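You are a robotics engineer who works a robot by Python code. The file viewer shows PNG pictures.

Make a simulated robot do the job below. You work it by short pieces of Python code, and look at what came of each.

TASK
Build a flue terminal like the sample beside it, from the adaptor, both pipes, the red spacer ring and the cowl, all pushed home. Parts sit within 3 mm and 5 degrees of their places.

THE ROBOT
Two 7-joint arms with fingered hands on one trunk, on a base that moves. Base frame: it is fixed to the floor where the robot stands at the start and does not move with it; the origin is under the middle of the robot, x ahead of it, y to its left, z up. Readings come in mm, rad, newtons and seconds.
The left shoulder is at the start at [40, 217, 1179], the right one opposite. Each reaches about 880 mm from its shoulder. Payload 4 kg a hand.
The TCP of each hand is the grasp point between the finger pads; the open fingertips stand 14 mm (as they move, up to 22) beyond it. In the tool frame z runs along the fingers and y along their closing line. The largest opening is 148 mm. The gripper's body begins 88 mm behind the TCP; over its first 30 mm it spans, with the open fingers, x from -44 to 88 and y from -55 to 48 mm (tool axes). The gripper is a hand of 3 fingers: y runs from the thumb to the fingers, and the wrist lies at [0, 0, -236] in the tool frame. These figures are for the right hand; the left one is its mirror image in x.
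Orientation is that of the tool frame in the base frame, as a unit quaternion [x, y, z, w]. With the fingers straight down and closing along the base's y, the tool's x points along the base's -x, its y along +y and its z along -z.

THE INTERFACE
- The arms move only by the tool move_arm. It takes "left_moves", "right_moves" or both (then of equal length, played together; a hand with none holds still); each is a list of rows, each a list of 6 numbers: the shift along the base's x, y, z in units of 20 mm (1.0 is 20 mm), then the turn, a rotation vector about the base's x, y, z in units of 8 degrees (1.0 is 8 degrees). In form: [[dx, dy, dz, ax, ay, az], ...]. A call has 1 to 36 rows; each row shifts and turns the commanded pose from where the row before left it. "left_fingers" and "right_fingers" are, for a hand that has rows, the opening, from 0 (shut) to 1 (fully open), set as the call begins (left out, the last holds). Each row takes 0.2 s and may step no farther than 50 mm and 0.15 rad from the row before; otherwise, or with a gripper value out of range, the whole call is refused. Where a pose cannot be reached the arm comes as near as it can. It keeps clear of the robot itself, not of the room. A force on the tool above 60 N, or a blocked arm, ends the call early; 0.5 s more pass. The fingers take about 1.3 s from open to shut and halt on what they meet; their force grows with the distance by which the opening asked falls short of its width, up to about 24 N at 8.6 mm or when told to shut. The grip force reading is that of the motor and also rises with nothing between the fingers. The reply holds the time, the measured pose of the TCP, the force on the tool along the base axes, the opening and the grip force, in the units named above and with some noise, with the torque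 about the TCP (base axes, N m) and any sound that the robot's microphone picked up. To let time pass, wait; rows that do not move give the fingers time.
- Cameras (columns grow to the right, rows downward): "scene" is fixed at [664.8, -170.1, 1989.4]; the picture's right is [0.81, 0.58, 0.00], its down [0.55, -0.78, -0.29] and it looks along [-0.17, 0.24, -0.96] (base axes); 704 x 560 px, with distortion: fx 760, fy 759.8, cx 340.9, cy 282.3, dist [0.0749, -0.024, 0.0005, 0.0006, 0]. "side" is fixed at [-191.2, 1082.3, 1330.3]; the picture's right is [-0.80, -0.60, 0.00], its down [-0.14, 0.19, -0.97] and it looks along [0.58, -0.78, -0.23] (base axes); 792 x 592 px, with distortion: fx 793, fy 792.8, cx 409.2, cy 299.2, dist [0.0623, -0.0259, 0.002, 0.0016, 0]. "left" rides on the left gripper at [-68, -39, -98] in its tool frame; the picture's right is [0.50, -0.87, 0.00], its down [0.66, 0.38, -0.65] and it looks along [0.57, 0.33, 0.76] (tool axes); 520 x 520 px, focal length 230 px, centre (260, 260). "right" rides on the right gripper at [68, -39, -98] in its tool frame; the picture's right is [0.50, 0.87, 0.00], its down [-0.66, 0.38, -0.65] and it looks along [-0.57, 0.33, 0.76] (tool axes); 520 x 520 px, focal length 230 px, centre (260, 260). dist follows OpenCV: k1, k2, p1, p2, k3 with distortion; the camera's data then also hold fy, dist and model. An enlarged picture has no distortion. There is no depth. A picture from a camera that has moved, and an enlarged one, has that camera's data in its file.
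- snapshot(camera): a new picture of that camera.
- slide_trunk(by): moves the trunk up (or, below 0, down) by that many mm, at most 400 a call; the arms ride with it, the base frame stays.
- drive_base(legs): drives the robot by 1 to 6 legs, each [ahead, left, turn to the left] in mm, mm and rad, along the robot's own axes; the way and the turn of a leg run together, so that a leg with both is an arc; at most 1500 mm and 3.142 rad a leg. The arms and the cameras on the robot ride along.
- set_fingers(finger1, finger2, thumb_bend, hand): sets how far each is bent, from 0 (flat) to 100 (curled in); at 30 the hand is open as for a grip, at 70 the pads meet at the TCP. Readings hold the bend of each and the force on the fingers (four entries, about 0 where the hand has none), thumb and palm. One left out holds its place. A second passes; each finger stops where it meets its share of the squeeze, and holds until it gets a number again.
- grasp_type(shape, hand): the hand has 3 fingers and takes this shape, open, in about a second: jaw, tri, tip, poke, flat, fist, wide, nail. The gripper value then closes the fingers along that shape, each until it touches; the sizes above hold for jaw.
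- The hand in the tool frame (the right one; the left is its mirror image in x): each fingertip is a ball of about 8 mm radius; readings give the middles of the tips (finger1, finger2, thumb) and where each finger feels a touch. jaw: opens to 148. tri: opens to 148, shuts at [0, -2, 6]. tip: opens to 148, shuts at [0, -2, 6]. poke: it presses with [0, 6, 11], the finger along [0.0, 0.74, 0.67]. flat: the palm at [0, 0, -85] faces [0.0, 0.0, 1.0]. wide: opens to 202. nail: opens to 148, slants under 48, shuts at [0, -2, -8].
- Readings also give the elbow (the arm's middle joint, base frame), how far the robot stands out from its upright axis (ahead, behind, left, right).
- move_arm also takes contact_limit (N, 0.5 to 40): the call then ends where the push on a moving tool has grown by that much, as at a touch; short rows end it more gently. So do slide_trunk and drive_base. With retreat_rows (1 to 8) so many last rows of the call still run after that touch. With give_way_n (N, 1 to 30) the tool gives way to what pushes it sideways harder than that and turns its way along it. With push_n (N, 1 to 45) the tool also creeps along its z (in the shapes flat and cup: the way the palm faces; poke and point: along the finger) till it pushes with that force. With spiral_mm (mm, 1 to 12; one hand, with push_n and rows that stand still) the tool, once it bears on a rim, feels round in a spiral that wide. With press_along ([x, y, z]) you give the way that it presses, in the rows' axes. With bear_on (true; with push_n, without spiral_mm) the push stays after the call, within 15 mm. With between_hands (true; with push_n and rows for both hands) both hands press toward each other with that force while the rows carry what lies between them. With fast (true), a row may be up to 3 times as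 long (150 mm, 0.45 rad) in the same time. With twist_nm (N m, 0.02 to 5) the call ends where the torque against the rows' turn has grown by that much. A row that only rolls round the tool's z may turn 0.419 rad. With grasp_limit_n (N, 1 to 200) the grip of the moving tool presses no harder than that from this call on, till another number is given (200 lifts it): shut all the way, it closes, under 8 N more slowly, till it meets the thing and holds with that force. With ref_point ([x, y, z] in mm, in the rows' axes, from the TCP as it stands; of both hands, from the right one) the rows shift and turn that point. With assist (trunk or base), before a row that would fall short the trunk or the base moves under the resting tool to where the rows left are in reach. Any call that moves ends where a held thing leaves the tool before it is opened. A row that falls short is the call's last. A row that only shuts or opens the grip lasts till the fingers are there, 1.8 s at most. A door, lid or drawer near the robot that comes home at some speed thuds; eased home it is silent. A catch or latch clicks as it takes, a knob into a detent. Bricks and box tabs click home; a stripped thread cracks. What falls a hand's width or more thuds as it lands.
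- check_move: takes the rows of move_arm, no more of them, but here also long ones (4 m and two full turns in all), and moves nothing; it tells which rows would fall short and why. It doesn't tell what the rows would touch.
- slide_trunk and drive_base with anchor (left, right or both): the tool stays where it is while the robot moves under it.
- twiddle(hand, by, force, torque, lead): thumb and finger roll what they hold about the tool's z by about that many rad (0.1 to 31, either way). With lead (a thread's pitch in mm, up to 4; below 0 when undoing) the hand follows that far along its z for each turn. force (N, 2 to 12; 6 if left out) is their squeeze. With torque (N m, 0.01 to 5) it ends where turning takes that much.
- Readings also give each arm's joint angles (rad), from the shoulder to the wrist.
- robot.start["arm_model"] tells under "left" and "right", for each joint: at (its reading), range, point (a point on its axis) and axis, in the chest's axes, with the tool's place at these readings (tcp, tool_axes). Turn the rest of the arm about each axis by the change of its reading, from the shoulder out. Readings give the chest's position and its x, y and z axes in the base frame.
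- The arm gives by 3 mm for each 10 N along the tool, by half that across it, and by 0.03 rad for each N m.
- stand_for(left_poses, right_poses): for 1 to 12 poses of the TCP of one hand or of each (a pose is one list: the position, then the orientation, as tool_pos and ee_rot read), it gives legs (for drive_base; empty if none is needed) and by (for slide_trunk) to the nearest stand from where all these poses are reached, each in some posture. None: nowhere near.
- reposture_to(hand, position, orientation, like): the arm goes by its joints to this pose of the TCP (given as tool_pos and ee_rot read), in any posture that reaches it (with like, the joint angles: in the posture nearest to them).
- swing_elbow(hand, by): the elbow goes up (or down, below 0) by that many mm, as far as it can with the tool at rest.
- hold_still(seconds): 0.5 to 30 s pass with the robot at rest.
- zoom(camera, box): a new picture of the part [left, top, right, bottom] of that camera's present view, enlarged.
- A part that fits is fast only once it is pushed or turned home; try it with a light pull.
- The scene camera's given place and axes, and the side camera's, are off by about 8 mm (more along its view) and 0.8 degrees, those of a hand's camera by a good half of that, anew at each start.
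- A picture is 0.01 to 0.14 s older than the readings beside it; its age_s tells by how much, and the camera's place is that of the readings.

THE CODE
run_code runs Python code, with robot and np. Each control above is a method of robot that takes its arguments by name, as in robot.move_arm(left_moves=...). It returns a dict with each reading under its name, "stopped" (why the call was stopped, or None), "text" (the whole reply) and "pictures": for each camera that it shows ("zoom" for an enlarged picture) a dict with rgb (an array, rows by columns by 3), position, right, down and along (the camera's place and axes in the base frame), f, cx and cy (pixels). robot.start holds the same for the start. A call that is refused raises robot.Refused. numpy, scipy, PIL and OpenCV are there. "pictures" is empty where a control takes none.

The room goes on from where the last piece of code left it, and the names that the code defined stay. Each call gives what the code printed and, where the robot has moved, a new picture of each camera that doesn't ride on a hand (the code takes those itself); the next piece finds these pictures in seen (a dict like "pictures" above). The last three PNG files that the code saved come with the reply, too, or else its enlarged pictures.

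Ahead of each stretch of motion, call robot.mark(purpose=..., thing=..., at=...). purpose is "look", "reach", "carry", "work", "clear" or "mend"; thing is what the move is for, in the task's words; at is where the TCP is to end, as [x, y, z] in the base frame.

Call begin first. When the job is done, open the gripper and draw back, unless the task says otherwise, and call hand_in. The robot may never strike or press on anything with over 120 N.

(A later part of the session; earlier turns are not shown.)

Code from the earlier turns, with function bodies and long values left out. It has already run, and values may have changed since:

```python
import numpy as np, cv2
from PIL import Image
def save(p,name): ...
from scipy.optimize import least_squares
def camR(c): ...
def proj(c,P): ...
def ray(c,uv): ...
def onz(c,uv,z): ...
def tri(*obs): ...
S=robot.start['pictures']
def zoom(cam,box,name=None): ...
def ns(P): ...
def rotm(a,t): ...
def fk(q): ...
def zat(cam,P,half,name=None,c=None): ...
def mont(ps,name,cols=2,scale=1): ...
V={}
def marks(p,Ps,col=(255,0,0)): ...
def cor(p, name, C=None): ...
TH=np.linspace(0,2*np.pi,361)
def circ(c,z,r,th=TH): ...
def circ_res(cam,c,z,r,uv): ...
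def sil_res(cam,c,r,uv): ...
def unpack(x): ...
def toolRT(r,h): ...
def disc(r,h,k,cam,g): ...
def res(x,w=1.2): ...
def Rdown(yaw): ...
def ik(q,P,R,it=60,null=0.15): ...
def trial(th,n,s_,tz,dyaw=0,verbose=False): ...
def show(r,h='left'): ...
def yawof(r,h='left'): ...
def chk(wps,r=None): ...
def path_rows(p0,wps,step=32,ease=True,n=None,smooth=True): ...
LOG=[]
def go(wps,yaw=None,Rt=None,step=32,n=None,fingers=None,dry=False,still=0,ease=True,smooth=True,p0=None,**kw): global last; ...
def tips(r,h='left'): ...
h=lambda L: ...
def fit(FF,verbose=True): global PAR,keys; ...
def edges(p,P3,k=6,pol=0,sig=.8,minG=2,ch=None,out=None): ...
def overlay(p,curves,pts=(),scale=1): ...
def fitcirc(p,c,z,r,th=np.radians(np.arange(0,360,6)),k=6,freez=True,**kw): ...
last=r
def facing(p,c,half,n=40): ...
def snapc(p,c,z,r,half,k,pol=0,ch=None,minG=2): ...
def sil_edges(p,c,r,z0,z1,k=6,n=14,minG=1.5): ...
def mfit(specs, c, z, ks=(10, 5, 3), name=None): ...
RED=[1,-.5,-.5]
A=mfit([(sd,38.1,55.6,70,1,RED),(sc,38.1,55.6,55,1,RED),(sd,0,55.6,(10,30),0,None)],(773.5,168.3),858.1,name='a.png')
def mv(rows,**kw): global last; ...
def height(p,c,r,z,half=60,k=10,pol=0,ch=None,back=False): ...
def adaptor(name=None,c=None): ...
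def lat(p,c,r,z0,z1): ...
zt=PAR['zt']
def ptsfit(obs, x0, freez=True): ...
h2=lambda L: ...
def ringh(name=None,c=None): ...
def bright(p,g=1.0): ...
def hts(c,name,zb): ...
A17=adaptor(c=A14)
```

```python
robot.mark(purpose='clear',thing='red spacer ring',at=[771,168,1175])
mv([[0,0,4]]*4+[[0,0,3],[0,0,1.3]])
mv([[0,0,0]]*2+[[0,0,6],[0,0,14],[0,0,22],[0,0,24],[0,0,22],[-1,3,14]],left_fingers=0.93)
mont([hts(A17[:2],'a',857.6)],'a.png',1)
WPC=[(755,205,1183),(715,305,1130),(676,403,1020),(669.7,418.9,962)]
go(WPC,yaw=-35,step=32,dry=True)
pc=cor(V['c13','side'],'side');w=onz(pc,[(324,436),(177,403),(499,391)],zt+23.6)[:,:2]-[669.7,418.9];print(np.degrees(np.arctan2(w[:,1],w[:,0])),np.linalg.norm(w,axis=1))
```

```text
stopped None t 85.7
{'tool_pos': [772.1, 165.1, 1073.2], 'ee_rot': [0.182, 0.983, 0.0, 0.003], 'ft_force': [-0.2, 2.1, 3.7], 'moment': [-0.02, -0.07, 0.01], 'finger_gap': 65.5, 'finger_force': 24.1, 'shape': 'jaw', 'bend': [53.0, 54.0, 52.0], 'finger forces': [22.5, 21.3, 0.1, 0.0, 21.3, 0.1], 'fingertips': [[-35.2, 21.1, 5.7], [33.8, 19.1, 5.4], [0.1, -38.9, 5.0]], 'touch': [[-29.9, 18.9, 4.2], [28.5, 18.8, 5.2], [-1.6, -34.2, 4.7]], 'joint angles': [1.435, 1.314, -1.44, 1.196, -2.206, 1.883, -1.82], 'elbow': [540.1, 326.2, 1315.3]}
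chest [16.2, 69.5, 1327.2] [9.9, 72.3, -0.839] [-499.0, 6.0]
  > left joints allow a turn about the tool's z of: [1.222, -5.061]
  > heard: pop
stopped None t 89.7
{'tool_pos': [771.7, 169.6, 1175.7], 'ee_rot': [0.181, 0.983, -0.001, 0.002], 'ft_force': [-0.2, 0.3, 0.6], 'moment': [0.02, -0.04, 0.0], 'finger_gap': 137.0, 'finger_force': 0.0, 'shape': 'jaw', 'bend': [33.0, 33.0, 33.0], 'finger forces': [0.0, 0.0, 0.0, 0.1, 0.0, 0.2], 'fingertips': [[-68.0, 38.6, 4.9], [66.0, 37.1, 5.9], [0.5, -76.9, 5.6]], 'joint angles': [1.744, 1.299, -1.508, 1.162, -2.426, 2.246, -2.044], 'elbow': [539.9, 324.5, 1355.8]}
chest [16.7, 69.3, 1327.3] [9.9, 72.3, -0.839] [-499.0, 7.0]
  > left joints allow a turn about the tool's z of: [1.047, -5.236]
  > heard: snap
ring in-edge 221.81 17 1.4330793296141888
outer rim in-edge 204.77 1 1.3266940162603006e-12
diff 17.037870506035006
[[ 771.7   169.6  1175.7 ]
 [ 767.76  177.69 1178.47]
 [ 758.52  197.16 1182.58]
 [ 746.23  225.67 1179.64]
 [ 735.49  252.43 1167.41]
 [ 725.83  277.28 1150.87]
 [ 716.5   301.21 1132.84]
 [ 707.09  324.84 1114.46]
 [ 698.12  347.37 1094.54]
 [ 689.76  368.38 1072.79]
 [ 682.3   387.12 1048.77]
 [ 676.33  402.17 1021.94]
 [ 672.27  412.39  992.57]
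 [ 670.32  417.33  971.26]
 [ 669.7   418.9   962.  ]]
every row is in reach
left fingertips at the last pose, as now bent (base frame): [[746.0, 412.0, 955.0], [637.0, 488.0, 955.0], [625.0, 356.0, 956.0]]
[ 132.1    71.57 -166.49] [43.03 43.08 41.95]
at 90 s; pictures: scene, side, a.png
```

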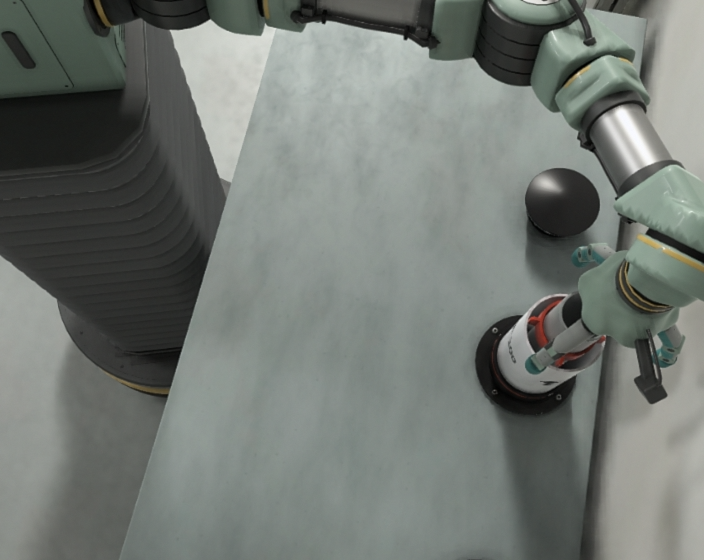

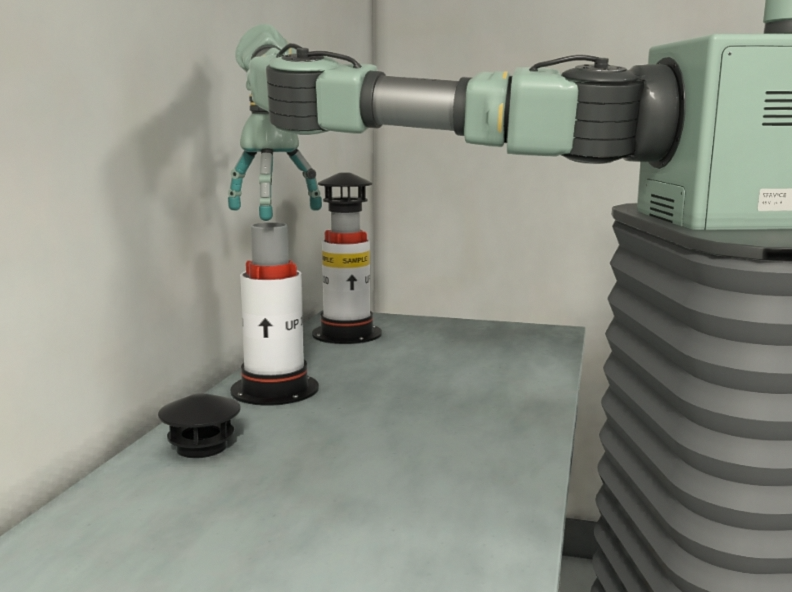

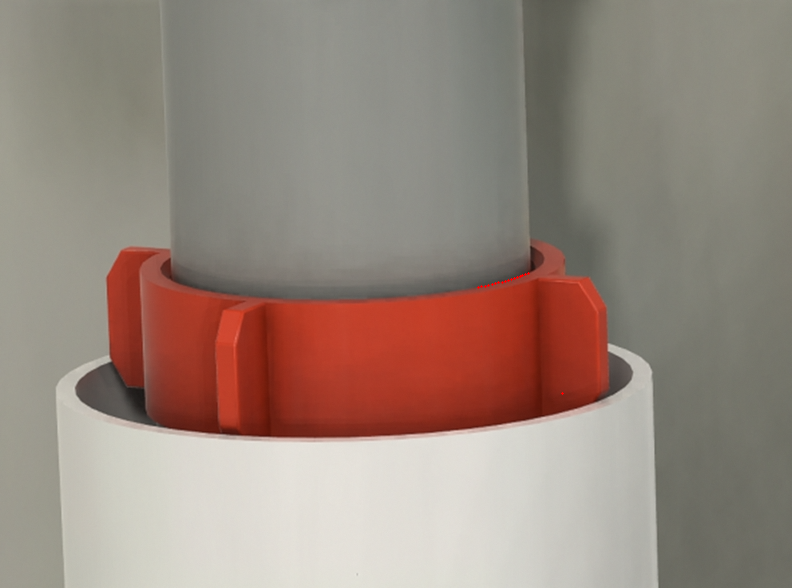

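```python
sd=cor(zat('side',(765,188,905),66,c=cor(S['side'],'side')),'side');sc=cor(zat('scene',(765,188,905),64,c=cor(S['scene'],'scene')),'scene')
A18=mfit([(sd,38.1,55.6,70,1,RED),(sc,38.1,55.6,55,1,RED),(sd,0,55.6,(10,30),0,None)],(763,189),857.6,ks=(30,14,6,3))
mont([overlay(sd,[circ(A18[:2],A18[2]+38.1,55.6,TH[::8])]),overlay(sc,[circ(A18[:2],A18[2]+38.1,55.6,TH[::8])])],'a.png')
r18=last;T18=np.array(r18['left_tool_pos'])
V['t18','left']=zoom('left',[150,90,370,310]);hl=cor(V['t18','left'],'left')
Image.fromarray(overlay(hl,[circ(A18[:2],1144.7,26.7,TH[::8]),circ(A18[:2],1062.6,46.8,TH[::8]),circ(A18[:2],1081.8,35.4,TH[::8])],[],2)).save('b.png')
p=cor(zat('side',np.r_[A18[:2],1100],66,c=cor(S['side'],'side')),'side');o=height(p,A18[:2],26.7,1145,half=35,k=6);print('inner top',o[:3],o[0]-857.6)
print(lat(p,A18[:2],30,1095,1138),lat(p,A18[:2],50,1030,1055),lat(sd,A18[:2],50,915,960))
mont([hts(A18[:2],'a',857.6),overlay(p,[],[o[3]])],'c.png')
for r in LOG[-3:]: print([l for l in r['text'].split('\n') if not l.startswith(('left_','right_'))])
```

```text
[762.02 187.69 857.58] [(40, 0.01, 0.24), (34, 0.83, 0.96), (19, 0.23, 1.45)]
inner top (np.float64(1144.8099919217736), 40, np.float64(0.23400519661224103)) 287.2099919217736
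(array([ 0.16, -0.18]), array([0.68, 0.73])) (array([0.38, 0.08]), array([0.68, 0.73])) (array([0.33, 0.08]), array([0.68, 0.73]))
ring in-edge 224.7 30 0.015651939429758926
outer rim in-edge 204.8 30 0.12516606720079546
diff 19.901257756712084
['time: 84.1', "left joints allow a turn about the tool's z of: [1.222, -5.061]", 'trunk travel left (down, up): [-499.0, 6.0]', 'robot x, y, heading: [9.9, 72.4, -0.839]', 'stands out: [544.0, 276.0, 694.0, 558.0]', 'chest position: [10.1, 69.3, 1328.4]', 'chest axes: [[0.6697, -0.7426, 0.001], [0.7426, 0.6697, 0.0031], [-0.0029, -0.0013, 1.0]]']
['time: 85.7', "left joints allow a turn about the tool's z of: [1.222, -5.061]", 'trunk travel left (down, up): [-499.0, 6.0]', 'robot x, y, heading: [9.9, 72.3, -0.839]', 'stands out: [546.0, 276.0, 695.0, 553.0]', 'chest position: [16.2, 69.5, 1327.2]', 'chest axes: [[0.6695, -0.7428, -0.0027], [0.7428, 0.6695, -0.0004], [0.0021, -0.0017, 1.0]]', 'heard: pop']
['time: 89.7', "left joints allow a turn about the tool's z of: [1.047, -5.236]", 'trunk travel left (down, up): [-499.0, 7.0]', 'robot x, y, heading: [9.9, 72.3, -0.839]', 'stands out: [543.0, 276.0, 708.0, 553.0]', 'chest position: [16.7, 69.3, 1327.3]', 'chest axes: [[0.6696, -0.7427, -0.003], [0.7427, 0.6697, -0.0007], [0.0025, -0.0018, 1.0]]', 'heard: snap']
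at 90 s; pictures: a.png, b.png, c.png
```

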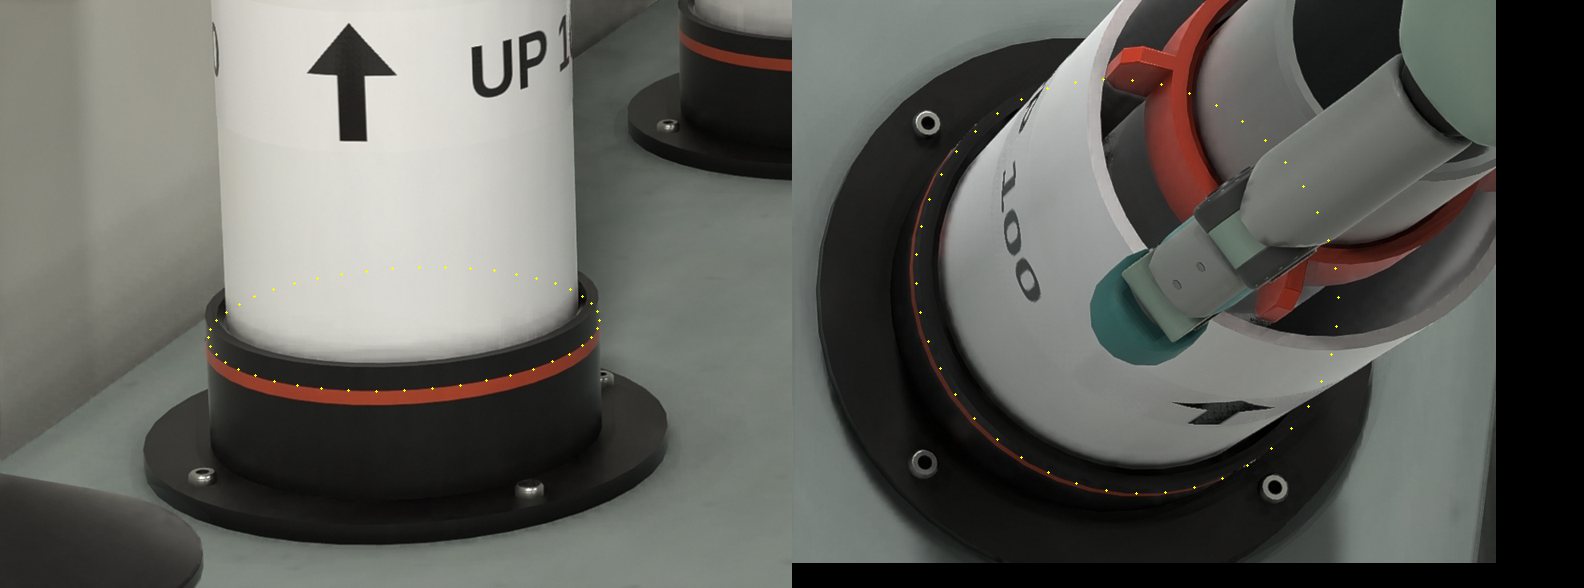

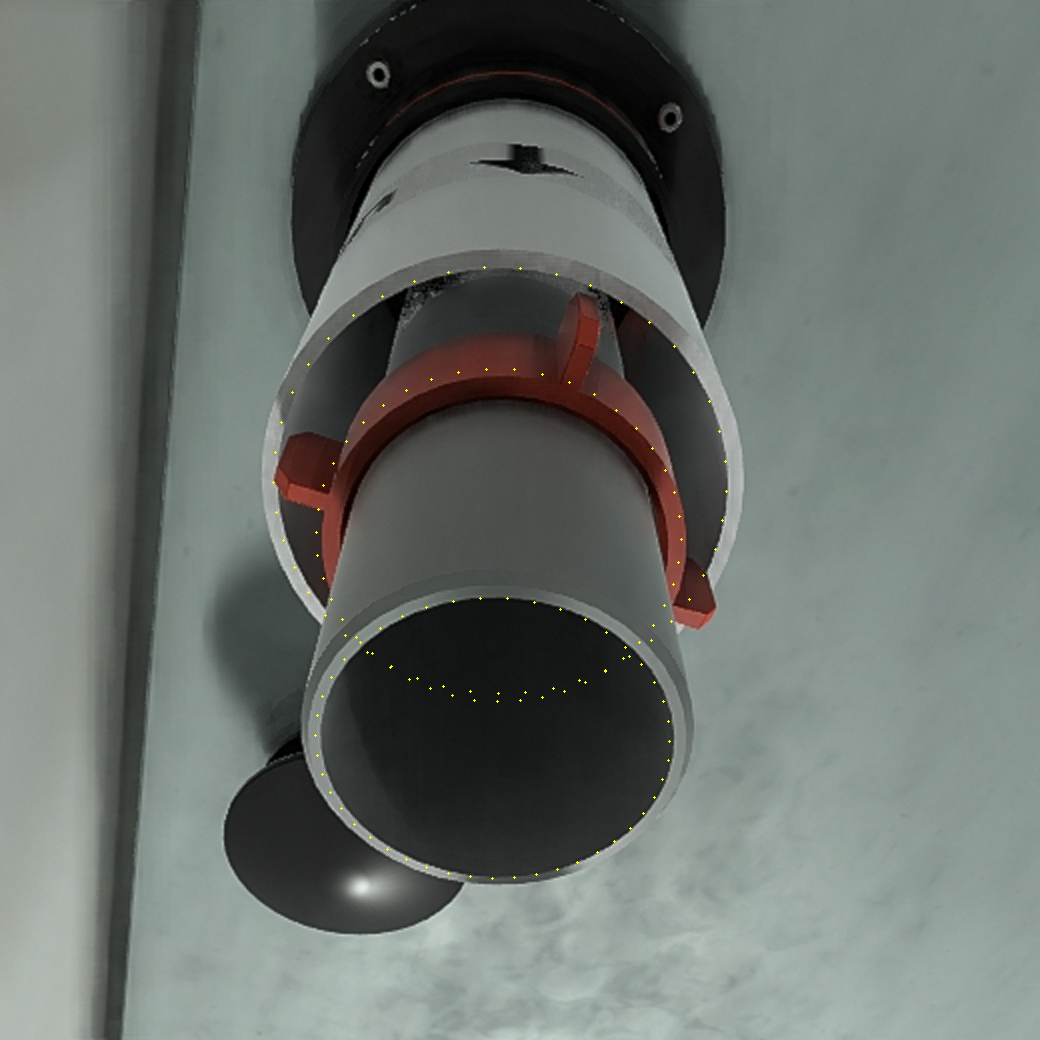

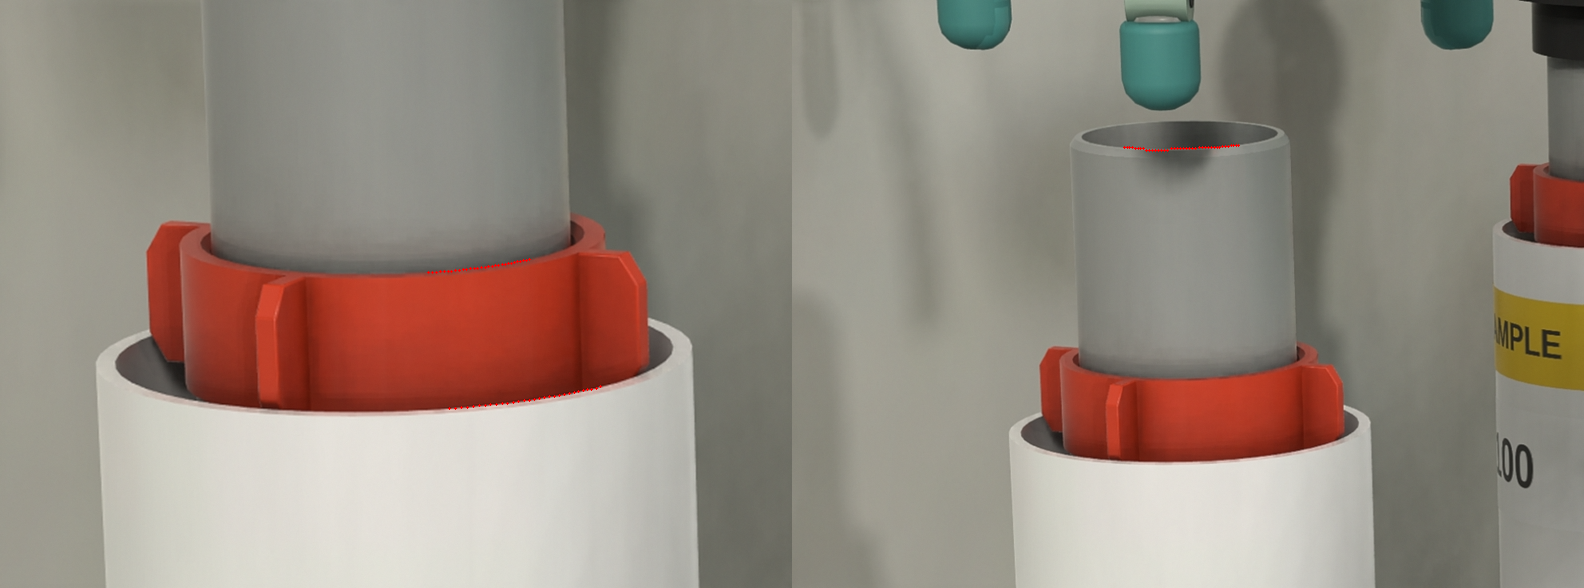

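```python
robot.mark(purpose='mend',thing='outer pipe',at=[763,186,1064])
go([(765,182.5,1158),(763.2,186,1125),(763.2,186,1073)],step=20,fingers=0.84)
T=np.array(last['left_tool_pos'])
d=np.array([763,186.2,1064])-T;print(d)
mv([d*[.6,.6,.35],d*[.4,.4,.35],d*[0,0,.3]],contact_limit=4)
V['t19','side']=zat('side',(762,188,1105),66,'a.png',c=cor(S['side'],'side'))
```

```text
stopped None t 91.7
{'tool_pos': [761.8, 185.5, 1071.9], 'ee_rot': [0.181, 0.983, 0.0, 0.002], 'ft_force': [-0.9, -0.2, 0.8], 'moment': [-0.02, 0.03, 0.01], 'finger_gap': 123.0, 'finger_force': 0.0, 'shape': 'jaw', 'bend': [36.0, 36.0, 37.0], 'finger forces': [0.1, 0.1, 0.1, 0.0, 0.0, 0.1], 'fingertips': [[-61.1, 35.4, 5.6], [61.3, 35.7, 6.3], [-0.3, -70.3, 6.6]], 'joint angles': [1.433, 1.375, -1.456, 1.26, -2.183, 1.864, -1.808], 'elbow': [528.8, 347.7, 1316.5]}
chest [16.7, 68.4, 1328.0] [9.9, 72.3, -0.839] [-499.0, 7.0]
  > left joints allow a turn about the tool's z of: [1.222, -4.887]
[ 1.2  0.7 -7.9]
stopped None t 92.7
{'tool_pos': [762.3, 187.2, 1065.6], 'ee_rot': [0.181, 0.983, 0.0, 0.002], 'ft_force': [-0.1, -1.0, -0.5], 'moment': [0.0, 0.0, 0.02], 'finger_gap': 123.0, 'finger_force': 0.0, 'shape': 'jaw', 'bend': [36.0, 36.0, 37.0], 'finger forces': [0.0, 0.1, 0.1, 0.0, 0.0, 0.0], 'fingertips': [[-61.1, 35.4, 5.6], [61.3, 35.7, 6.3], [-0.3, -70.3, 6.6]], 'joint angles': [1.412, 1.375, -1.454, 1.255, -2.169, 1.836, -1.801], 'elbow': [528.9, 350.1, 1315.8]}
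chest [16.8, 68.4, 1327.9] [9.9, 72.3, -0.839] [-499.0, 7.0]
  > left joints allow a turn about the tool's z of: [1.222, -4.887]
at 93 s; pictures: scene, side, a.png
```

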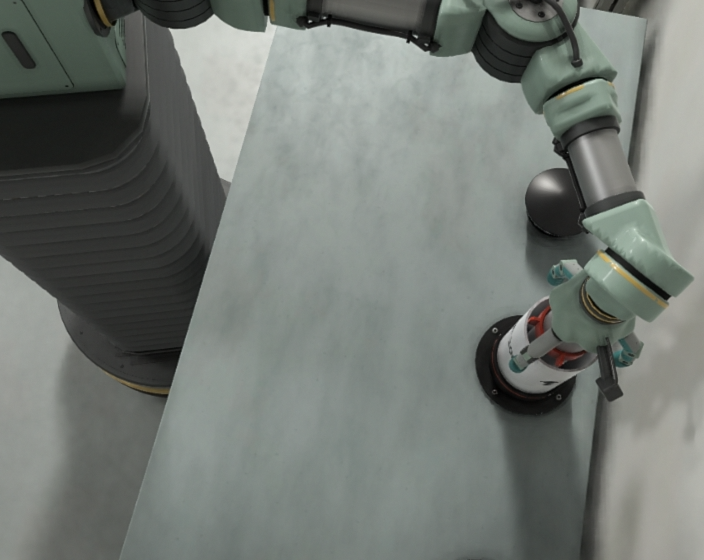

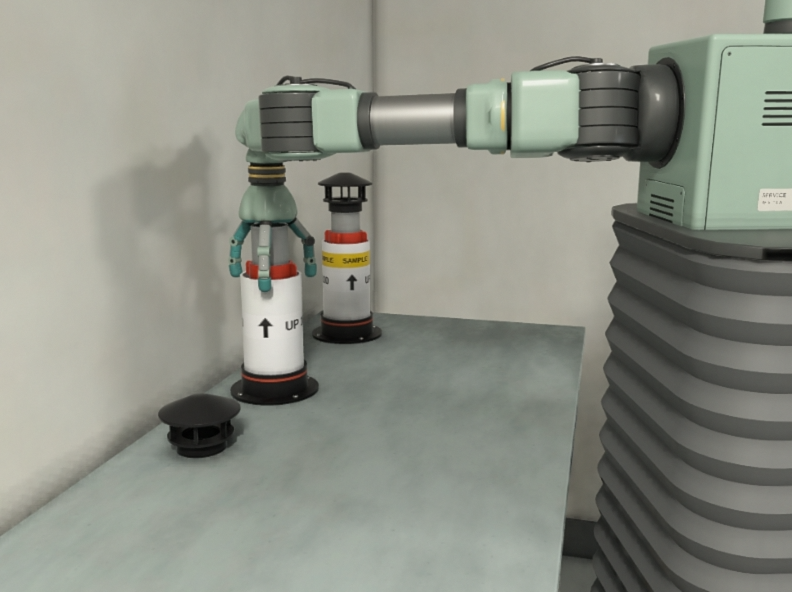

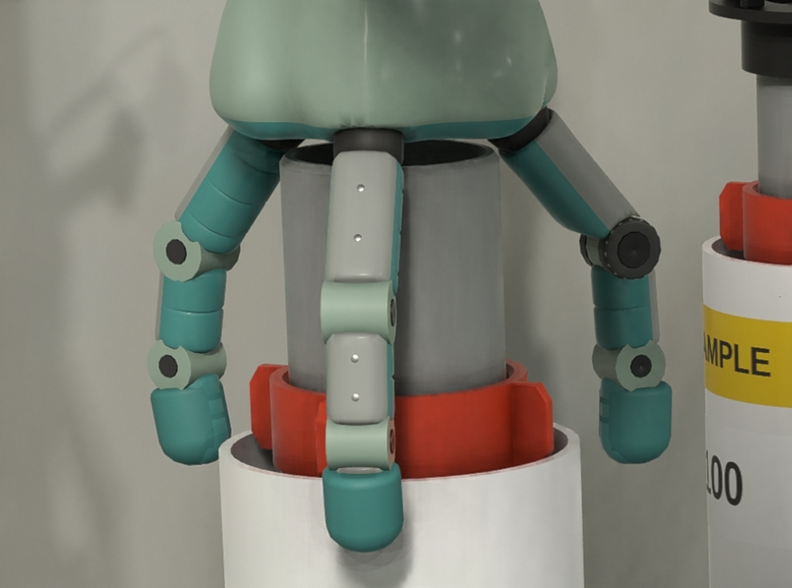

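```python
mv([[0,0,-1.2],[0,0,0]],left_fingers=0.0)
mv([[0,0,1.2]]*4+[[0,0,0]]*3)
V['t20','side']=zat('side',(762,188,1105),66,'a.png',c=cor(S['side'],'side'))
def adaptor(c,name=None,ks=(10,5,3)):
    sd=cor(zat('side',np.r_[c[:2],905],66,c=cor(S['side'],'side')),'side');sc=cor(zat('scene',np.r_[c[:2],905],64,c=cor(S['scene'],'scene')),'scene')
    return mfit([(sd,38.1,55.6,70,1,RED),(sc,38.1,55.6,55,1,RED),(sd,0,55.6,(10,30),0,None)],c[:2],c[2],name=name,ks=ks)
A20=adaptor(A18)
p=cor(V['t20','side'],'side');a=np.arctan2(p['position'][1]-A20[1],p['position'][0]-A20[0])
E=edges(p,circ(A20[:2],1063,46.8,a+np.radians(np.linspace(15,45,30))),14,pol=-1,ch=RED,out=np.r_[A20[:2],1063],sig=1.2)
print('outer rim',least_squares(lambda x:circ_res(p,A20[:2],x[0],46.8,E),[1063.],loss='cauchy').x-857.6)
```

```text
stopped None t 93.6
{'tool_pos': [763.5, 187.0, 1062.5], 'ee_rot': [0.181, 0.983, 0.0, 0.002], 'ft_force': [-0.5, 0.7, 0.1], 'moment': [-0.01, 0.01, 0.01], 'finger_gap': 104.2, 'finger_force': 0.1, 'shape': 'jaw', 'bend': [43.0, 43.0, 40.0], 'finger forces': [0.0, 0.6, 0.0, 0.1, 0.1, 0.0], 'fingertips': [[-50.2, 28.8, 6.1], [50.2, 29.4, 5.7], [0.0, -62.1, 6.3]], 'touch': [None, [44.0, 26.1, 6.3], None], 'joint angles': [1.408, 1.372, -1.454, 1.251, -2.166, 1.831, -1.799], 'elbow': [528.8, 346.6, 1316.7]}
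chest [16.7, 68.5, 1328.0] [9.9, 72.3, -0.839] [-499.0, 7.0]
  > left joints allow a turn about the tool's z of: [1.222, -4.887]
stopped None t 95.3
{'tool_pos': [764.3, 186.6, 1064.6], 'ee_rot': [0.182, 0.983, -0.001, 0.0], 'ft_force': [0.5, -0.5, -8.1], 'mean force': [-0.18, 0.01, -8.04], 'moment': [0.0, -0.01, 0.01], 'finger_gap': 92.5, 'finger_force': 24.6, 'shape': 'jaw', 'bend': [46.0, 44.0, 45.0], 'finger forces': [22.9, 21.9, 0.0, 0.0, 21.5, 0.1], 'fingertips': [[-45.9, 27.0, 6.5], [48.4, 27.1, 5.7], [-0.2, -55.5, 6.0]], 'touch': [[-41.4, 24.7, 6.0], [44.7, 24.9, 6.6], [-0.1, -50.7, 6.3]], 'joint angles': [1.417, 1.374, -1.454, 1.253, -2.173, 1.845, -1.805], 'elbow': [530.0, 349.3, 1316.5]}
chest [18.5, 69.3, 1328.4] [9.9, 72.3, -0.839] [-499.0, 7.0]
  > left joints allow a turn about the tool's z of: [1.222, -4.887]
[762.18 187.46 858.85] [(40, -0.0, 0.48), (32, 0.74, 0.91), (22, 0.67, 1.03)]
outer rim [206.18]
at 95 s; pictures: scene, side, a.png
```

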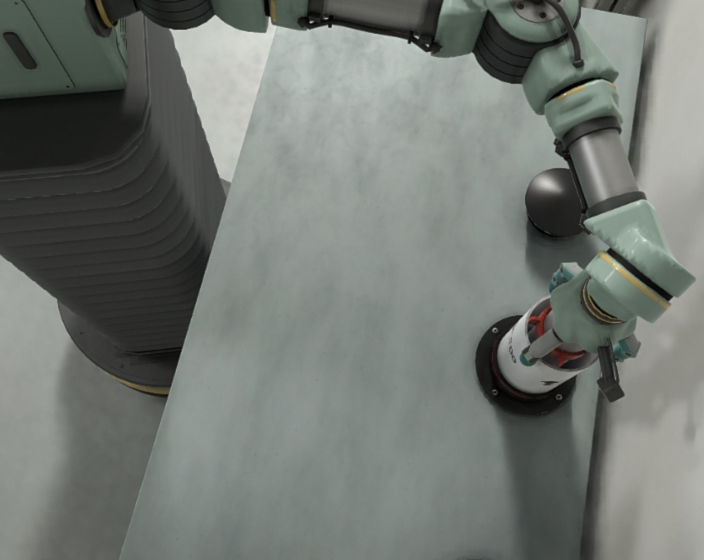

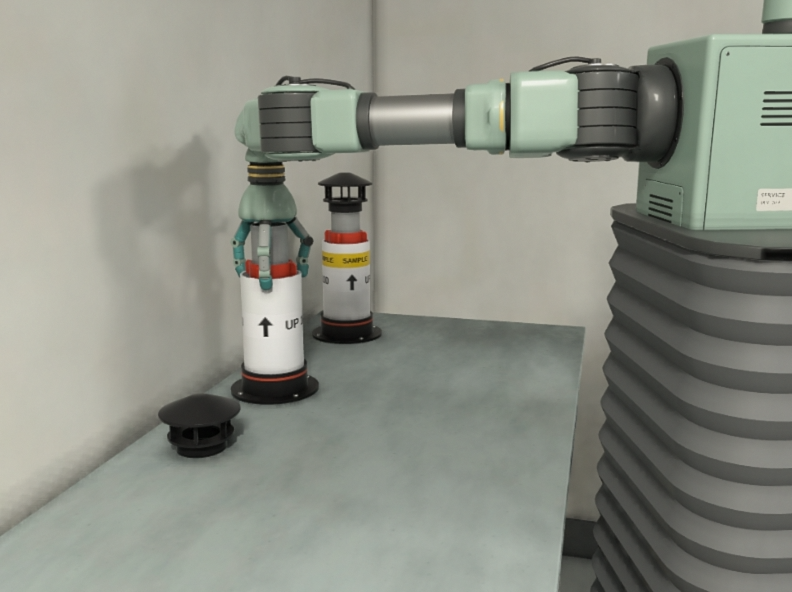

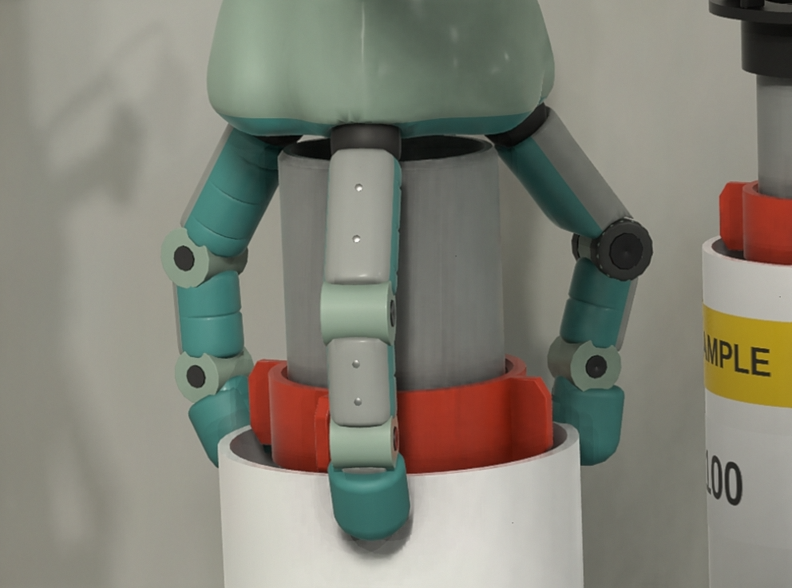

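```python
def screws(p,c,z,guess):
    g=p['rgb'].astype(float).mean(2);out=[]
    for a in guess:
        u,v=proj(p,[c[0]+66*np.cos(np.radians(a)),c[1]+66*np.sin(np.radians(a)),z])[0]
        u,v=int(u),int(v);w=g[v-26:v+27,u-26:u+27];yy,xx=np.mgrid[-26:27,-26:27]
        best=None
        ring=lambda du,dv:np.exp(-(np.hypot(xx-du,yy-dv)-9)**2/6)
        sc_=[((w*ring(du,dv)).sum()-1.0*(w*np.exp(-(np.hypot(xx-du,yy-dv)-16)**2/6)).sum(),du,dv) for du in range(-14,15) for dv in range(-14,15)]
        _,du,dv=max(sc_);P=onz(p,[(u+du,v+dv)],z)[0];out.append(P[:2])
    out=np.array(out);d=out-c[:2];return np.degrees(np.arctan2(d[:,1],d[:,0]))%90,np.linalg.norm(d,axis=1),out
print(screws(cor(V['a5','scene'],'scene'),A,A[2]+9,[158,248,338]))
sc=cor(zat('scene',np.r_[A20[:2],905],64,c=cor(S['scene'],'scene')),'scene')
print(screws(sc,A20,A20[2]+9,[167,257,347]))
```

```text
(array([68.76, 68.31, 69.31]), array([66.71, 65.87, 65.74]), array([[711.32, 191.8 ],
       [749.16, 106.42],
       [835.  , 144.4 ]]))
(array([76.72, 76.14, 76.95]), array([66.9 , 66.34, 65.35]), array([[697.06, 202.83],
       [746.29, 123.05],
       [825.85, 172.7 ]]))
at 95 s; pictures: 194_zoom.png
```

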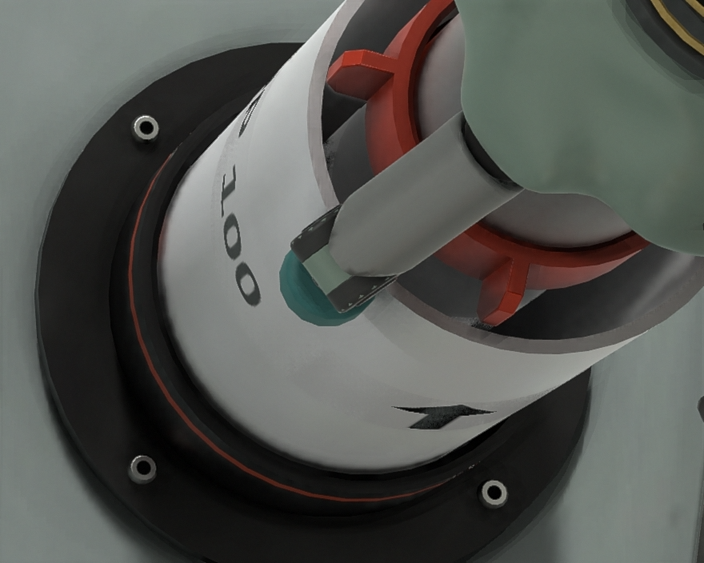

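```python
robot.mark(purpose='mend',thing='adaptor',at=[775.6,166.7,1062.5])
w=np.array([.05,.15,.2,.2,.2,.15,.05,0,0]);dz=[1.8,1.2,.3,0,0,-.5,-1.8,-2.8,-2.2]
mv([[11.3*a,-19.9*a,z,0,0,-7.8*a] for a,z in zip(w,dz)]+[[0]*6]*2)
A21=adaptor(A,ks=(16,8,3));print(A21-A)
sc=cor(zat('scene',np.r_[A21[:2],905],64,c=cor(S['scene'],'scene')),'scene');print(screws(sc,A21,A21[2]+9,[158,248,338])[0])
```

```text
stopped None t 97.6
{'tool_pos': [775.1, 166.1, 1063.9], 'ee_rot': [0.249, 0.969, -0.001, 0.0], 'ft_force': [0.2, -0.6, -7.0], 'mean force': [-0.52, 0.04, -7.11], 'moment': [0.05, 0.02, -0.02], 'finger_gap': 92.5, 'finger_force': 24.2, 'shape': 'jaw', 'bend': [46.0, 44.0, 45.0], 'finger forces': [22.7, 21.7, 0.0, 0.1, 20.9, 0.0], 'fingertips': [[-46.1, 25.6, 5.8], [48.4, 27.1, 5.7], [-0.2, -55.5, 6.0]], 'touch': [[-42.0, 24.4, 6.4], [43.1, 25.8, 6.3], [-0.6, -49.6, 6.5]], 'joint angles': [1.431, 1.306, -1.463, 1.173, -2.18, 1.85, -1.955], 'elbow': [541.0, 324.4, 1311.2]}
chest [18.3, 68.9, 1328.4] [9.9, 72.4, -0.839] [-499.0, 7.0]
  > left joints allow a turn about the tool's z of: [1.047, -5.236]
[773.72 167.41 857.66] [(40, -0.02, 0.55), (40, 0.8, 0.84), (19, -0.26, 1.48)]
[ 0.22 -0.22  0.01]
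[68.83 68.35 69.24]
at 98 s; pictures: scene, side, 196_zoom.png, 197_zoom.png, 198_zoom.png
```

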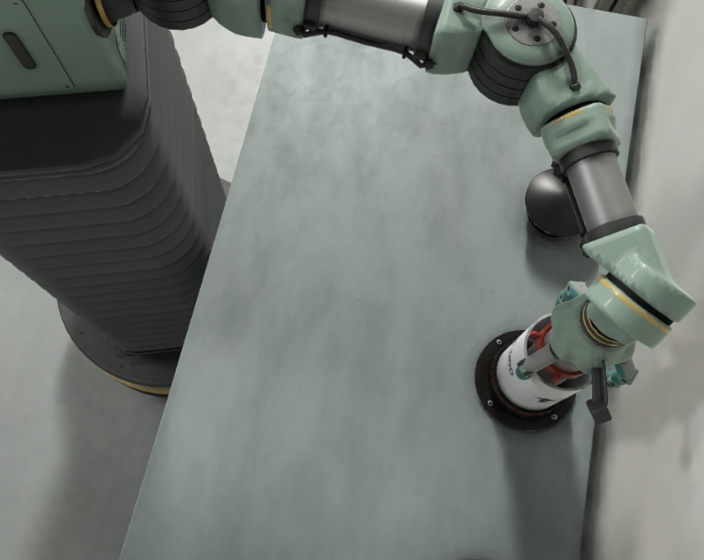

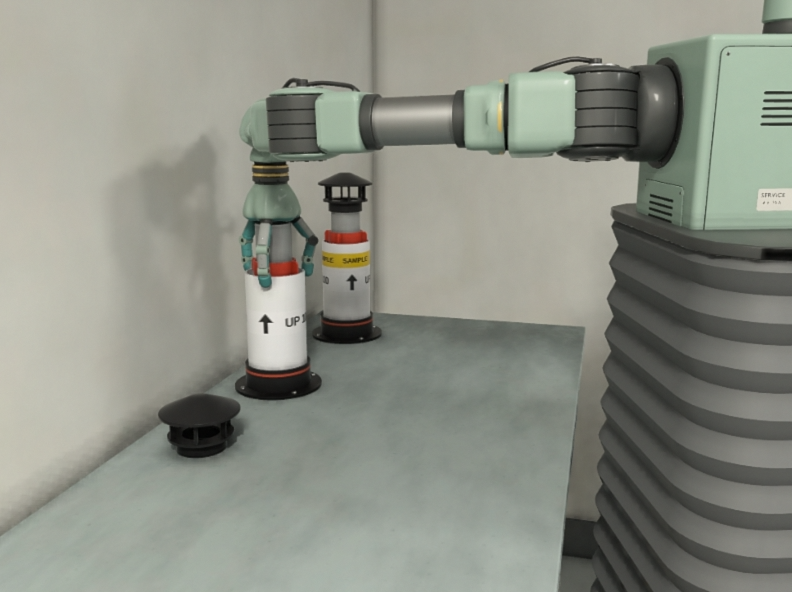

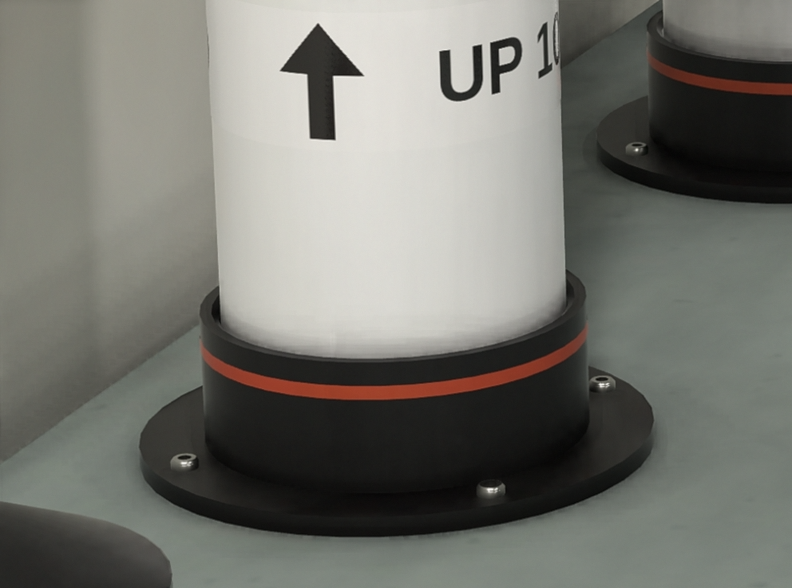

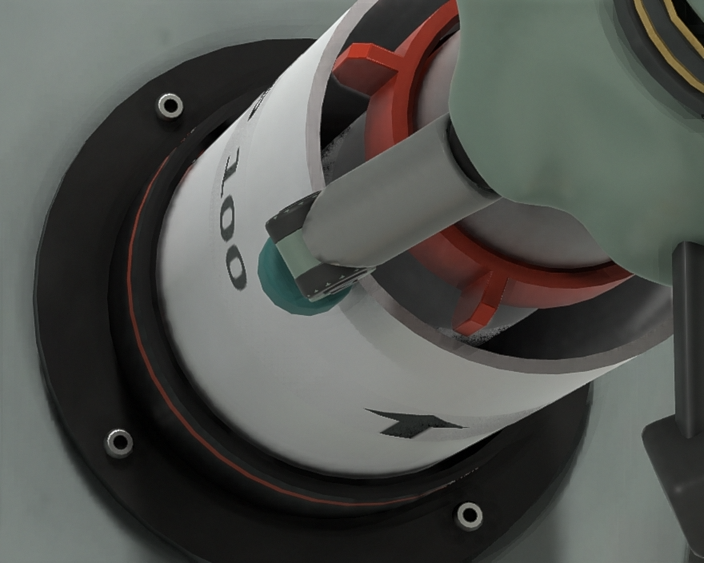

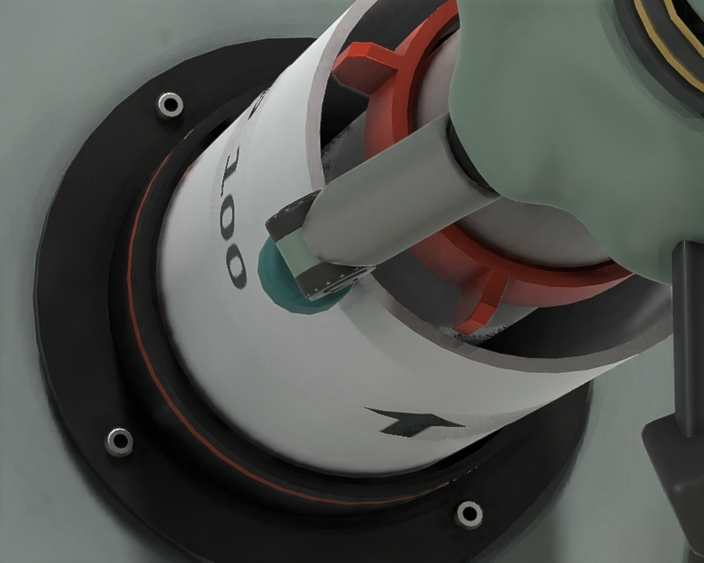

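```python
mv([[0,0,-1.4],[0,0,-1.2]])
robot.mark(purpose='clear',thing='outer pipe',at=[774,169,1175])
mv([[0,0,0]]*2+[[0,0,7],[0,0,16],[0,0,24],[0,0,26],[0,0,24],[-1,3,16]],left_fingers=0.93)
A22=adaptor(A21)
robot.mark(purpose='reach',thing='cowl',at=[669.7,418.9,918])
go([(758,205,1183),(716,305,1130),(676,403,1020),(669.7,418.5,960)],yaw=-35,step=32)
r22=last;T22=np.array(r22['left_tool_pos'])
V['t22','left']=zoom('left',[140,110,380,350]);hl=cor(V['t22','left'],'left')
x,e,E=fitcirc(hl,(669.7,418.9),915.3,55.8,k=7,pol=1,freez=False);print(x,e,x-T22)
Image.fromarray(overlay(hl,[circ((669.7,418.9),915.3,55.8,TH[::10])],[E],2)).save('a.png')
V['t22','side']=zat('side',(669,419,925),80,'b.png',c=cor(S['side'],'side'))
```

```text
stopped None t 98.2
{'tool_pos': [775.0, 166.3, 1063.7], 'ee_rot': [0.249, 0.969, -0.001, 0.001], 'ft_force': [-0.7, -2.2, -2.9], 'moment': [0.04, -0.03, 0.01], 'finger_gap': 92.4, 'finger_force': 23.7, 'shape': 'jaw', 'bend': [46.0, 45.0, 45.0], 'finger forces': [22.8, 21.0, 0.1, 0.1, 21.5, 0.0], 'fingertips': [[-46.1, 25.6, 5.8], [48.4, 27.1, 5.7], [-0.2, -55.5, 6.0]], 'touch': [[-41.6, 24.7, 5.9], [44.0, 26.8, 6.1], [0.0, -50.3, 5.6]], 'joint angles': [1.429, 1.306, -1.463, 1.171, -2.178, 1.847, -1.955], 'elbow': [540.0, 324.8, 1315.7]}
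chest [17.6, 69.0, 1327.5] [9.9, 72.3, -0.839] [-499.0, 7.0]
  > left joints allow a turn about the tool's z of: [1.047, -5.061]
stopped None t 101.9
{'tool_pos': [773.3, 170.2, 1174.9], 'ee_rot': [0.249, 0.969, -0.001, 0.001], 'ft_force': [-0.1, 0.2, -0.3], 'moment': [-0.01, -0.01, 0.0], 'finger_gap': 138.0, 'finger_force': 0.1, 'shape': 'jaw', 'bend': [33.0, 33.0, 33.0], 'finger forces': [0.1, 0.1, 0.1, 0.0, 0.1, 0.0], 'fingertips': [[-67.6, 37.9, 5.9], [65.4, 39.1, 4.8], [0.6, -77.1, 5.9]], 'joint angles': [1.759, 1.29, -1.536, 1.141, -2.409, 2.232, -2.183], 'elbow': [539.3, 319.8, 1352.2]}
chest [18.0, 68.9, 1328.2] [9.9, 72.3, -0.839] [-499.0, 6.0]
  > left joints allow a turn about the tool's z of: [0.873, -5.411]
[774.41 167.94 857.63] [(40, -0.25, 0.51), (40, 0.71, 0.74), (23, 0.22, 0.98)]
stopped None t 105.4
{'tool_pos': [669.7, 418.7, 959.3], 'ee_rot': [0.299, 0.954, -0.001, -0.001], 'ft_force': [-0.8, 0.4, -0.3], 'moment': [-0.02, -0.01, -0.02], 'finger_gap': 138.0, 'finger_force': 0.0, 'shape': 'jaw', 'bend': [33.0, 33.0, 33.0], 'finger forces': [0.1, 0.1, 0.0, 0.1, 0.0, 0.0], 'fingertips': [[-67.6, 37.9, 5.9], [65.4, 39.1, 4.8], [0.6, -77.1, 5.9]], 'joint angles': [1.904, 1.894, -2.183, 1.379, -2.054, 1.497, -2.251], 'elbow': [409.1, 485.7, 1285.4]}
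chest [16.7, 71.0, 1328.1] [9.9, 72.4, -0.839] [-499.0, 6.0]
  > left joints allow a turn about the tool's z of: [0.698, -5.585]
[671.1  418.14 915.3 ] 0.7207233555544752 [  1.4   -0.56 -44.  ]
at 105 s; pictures: scene, side, a.png, b.png
```

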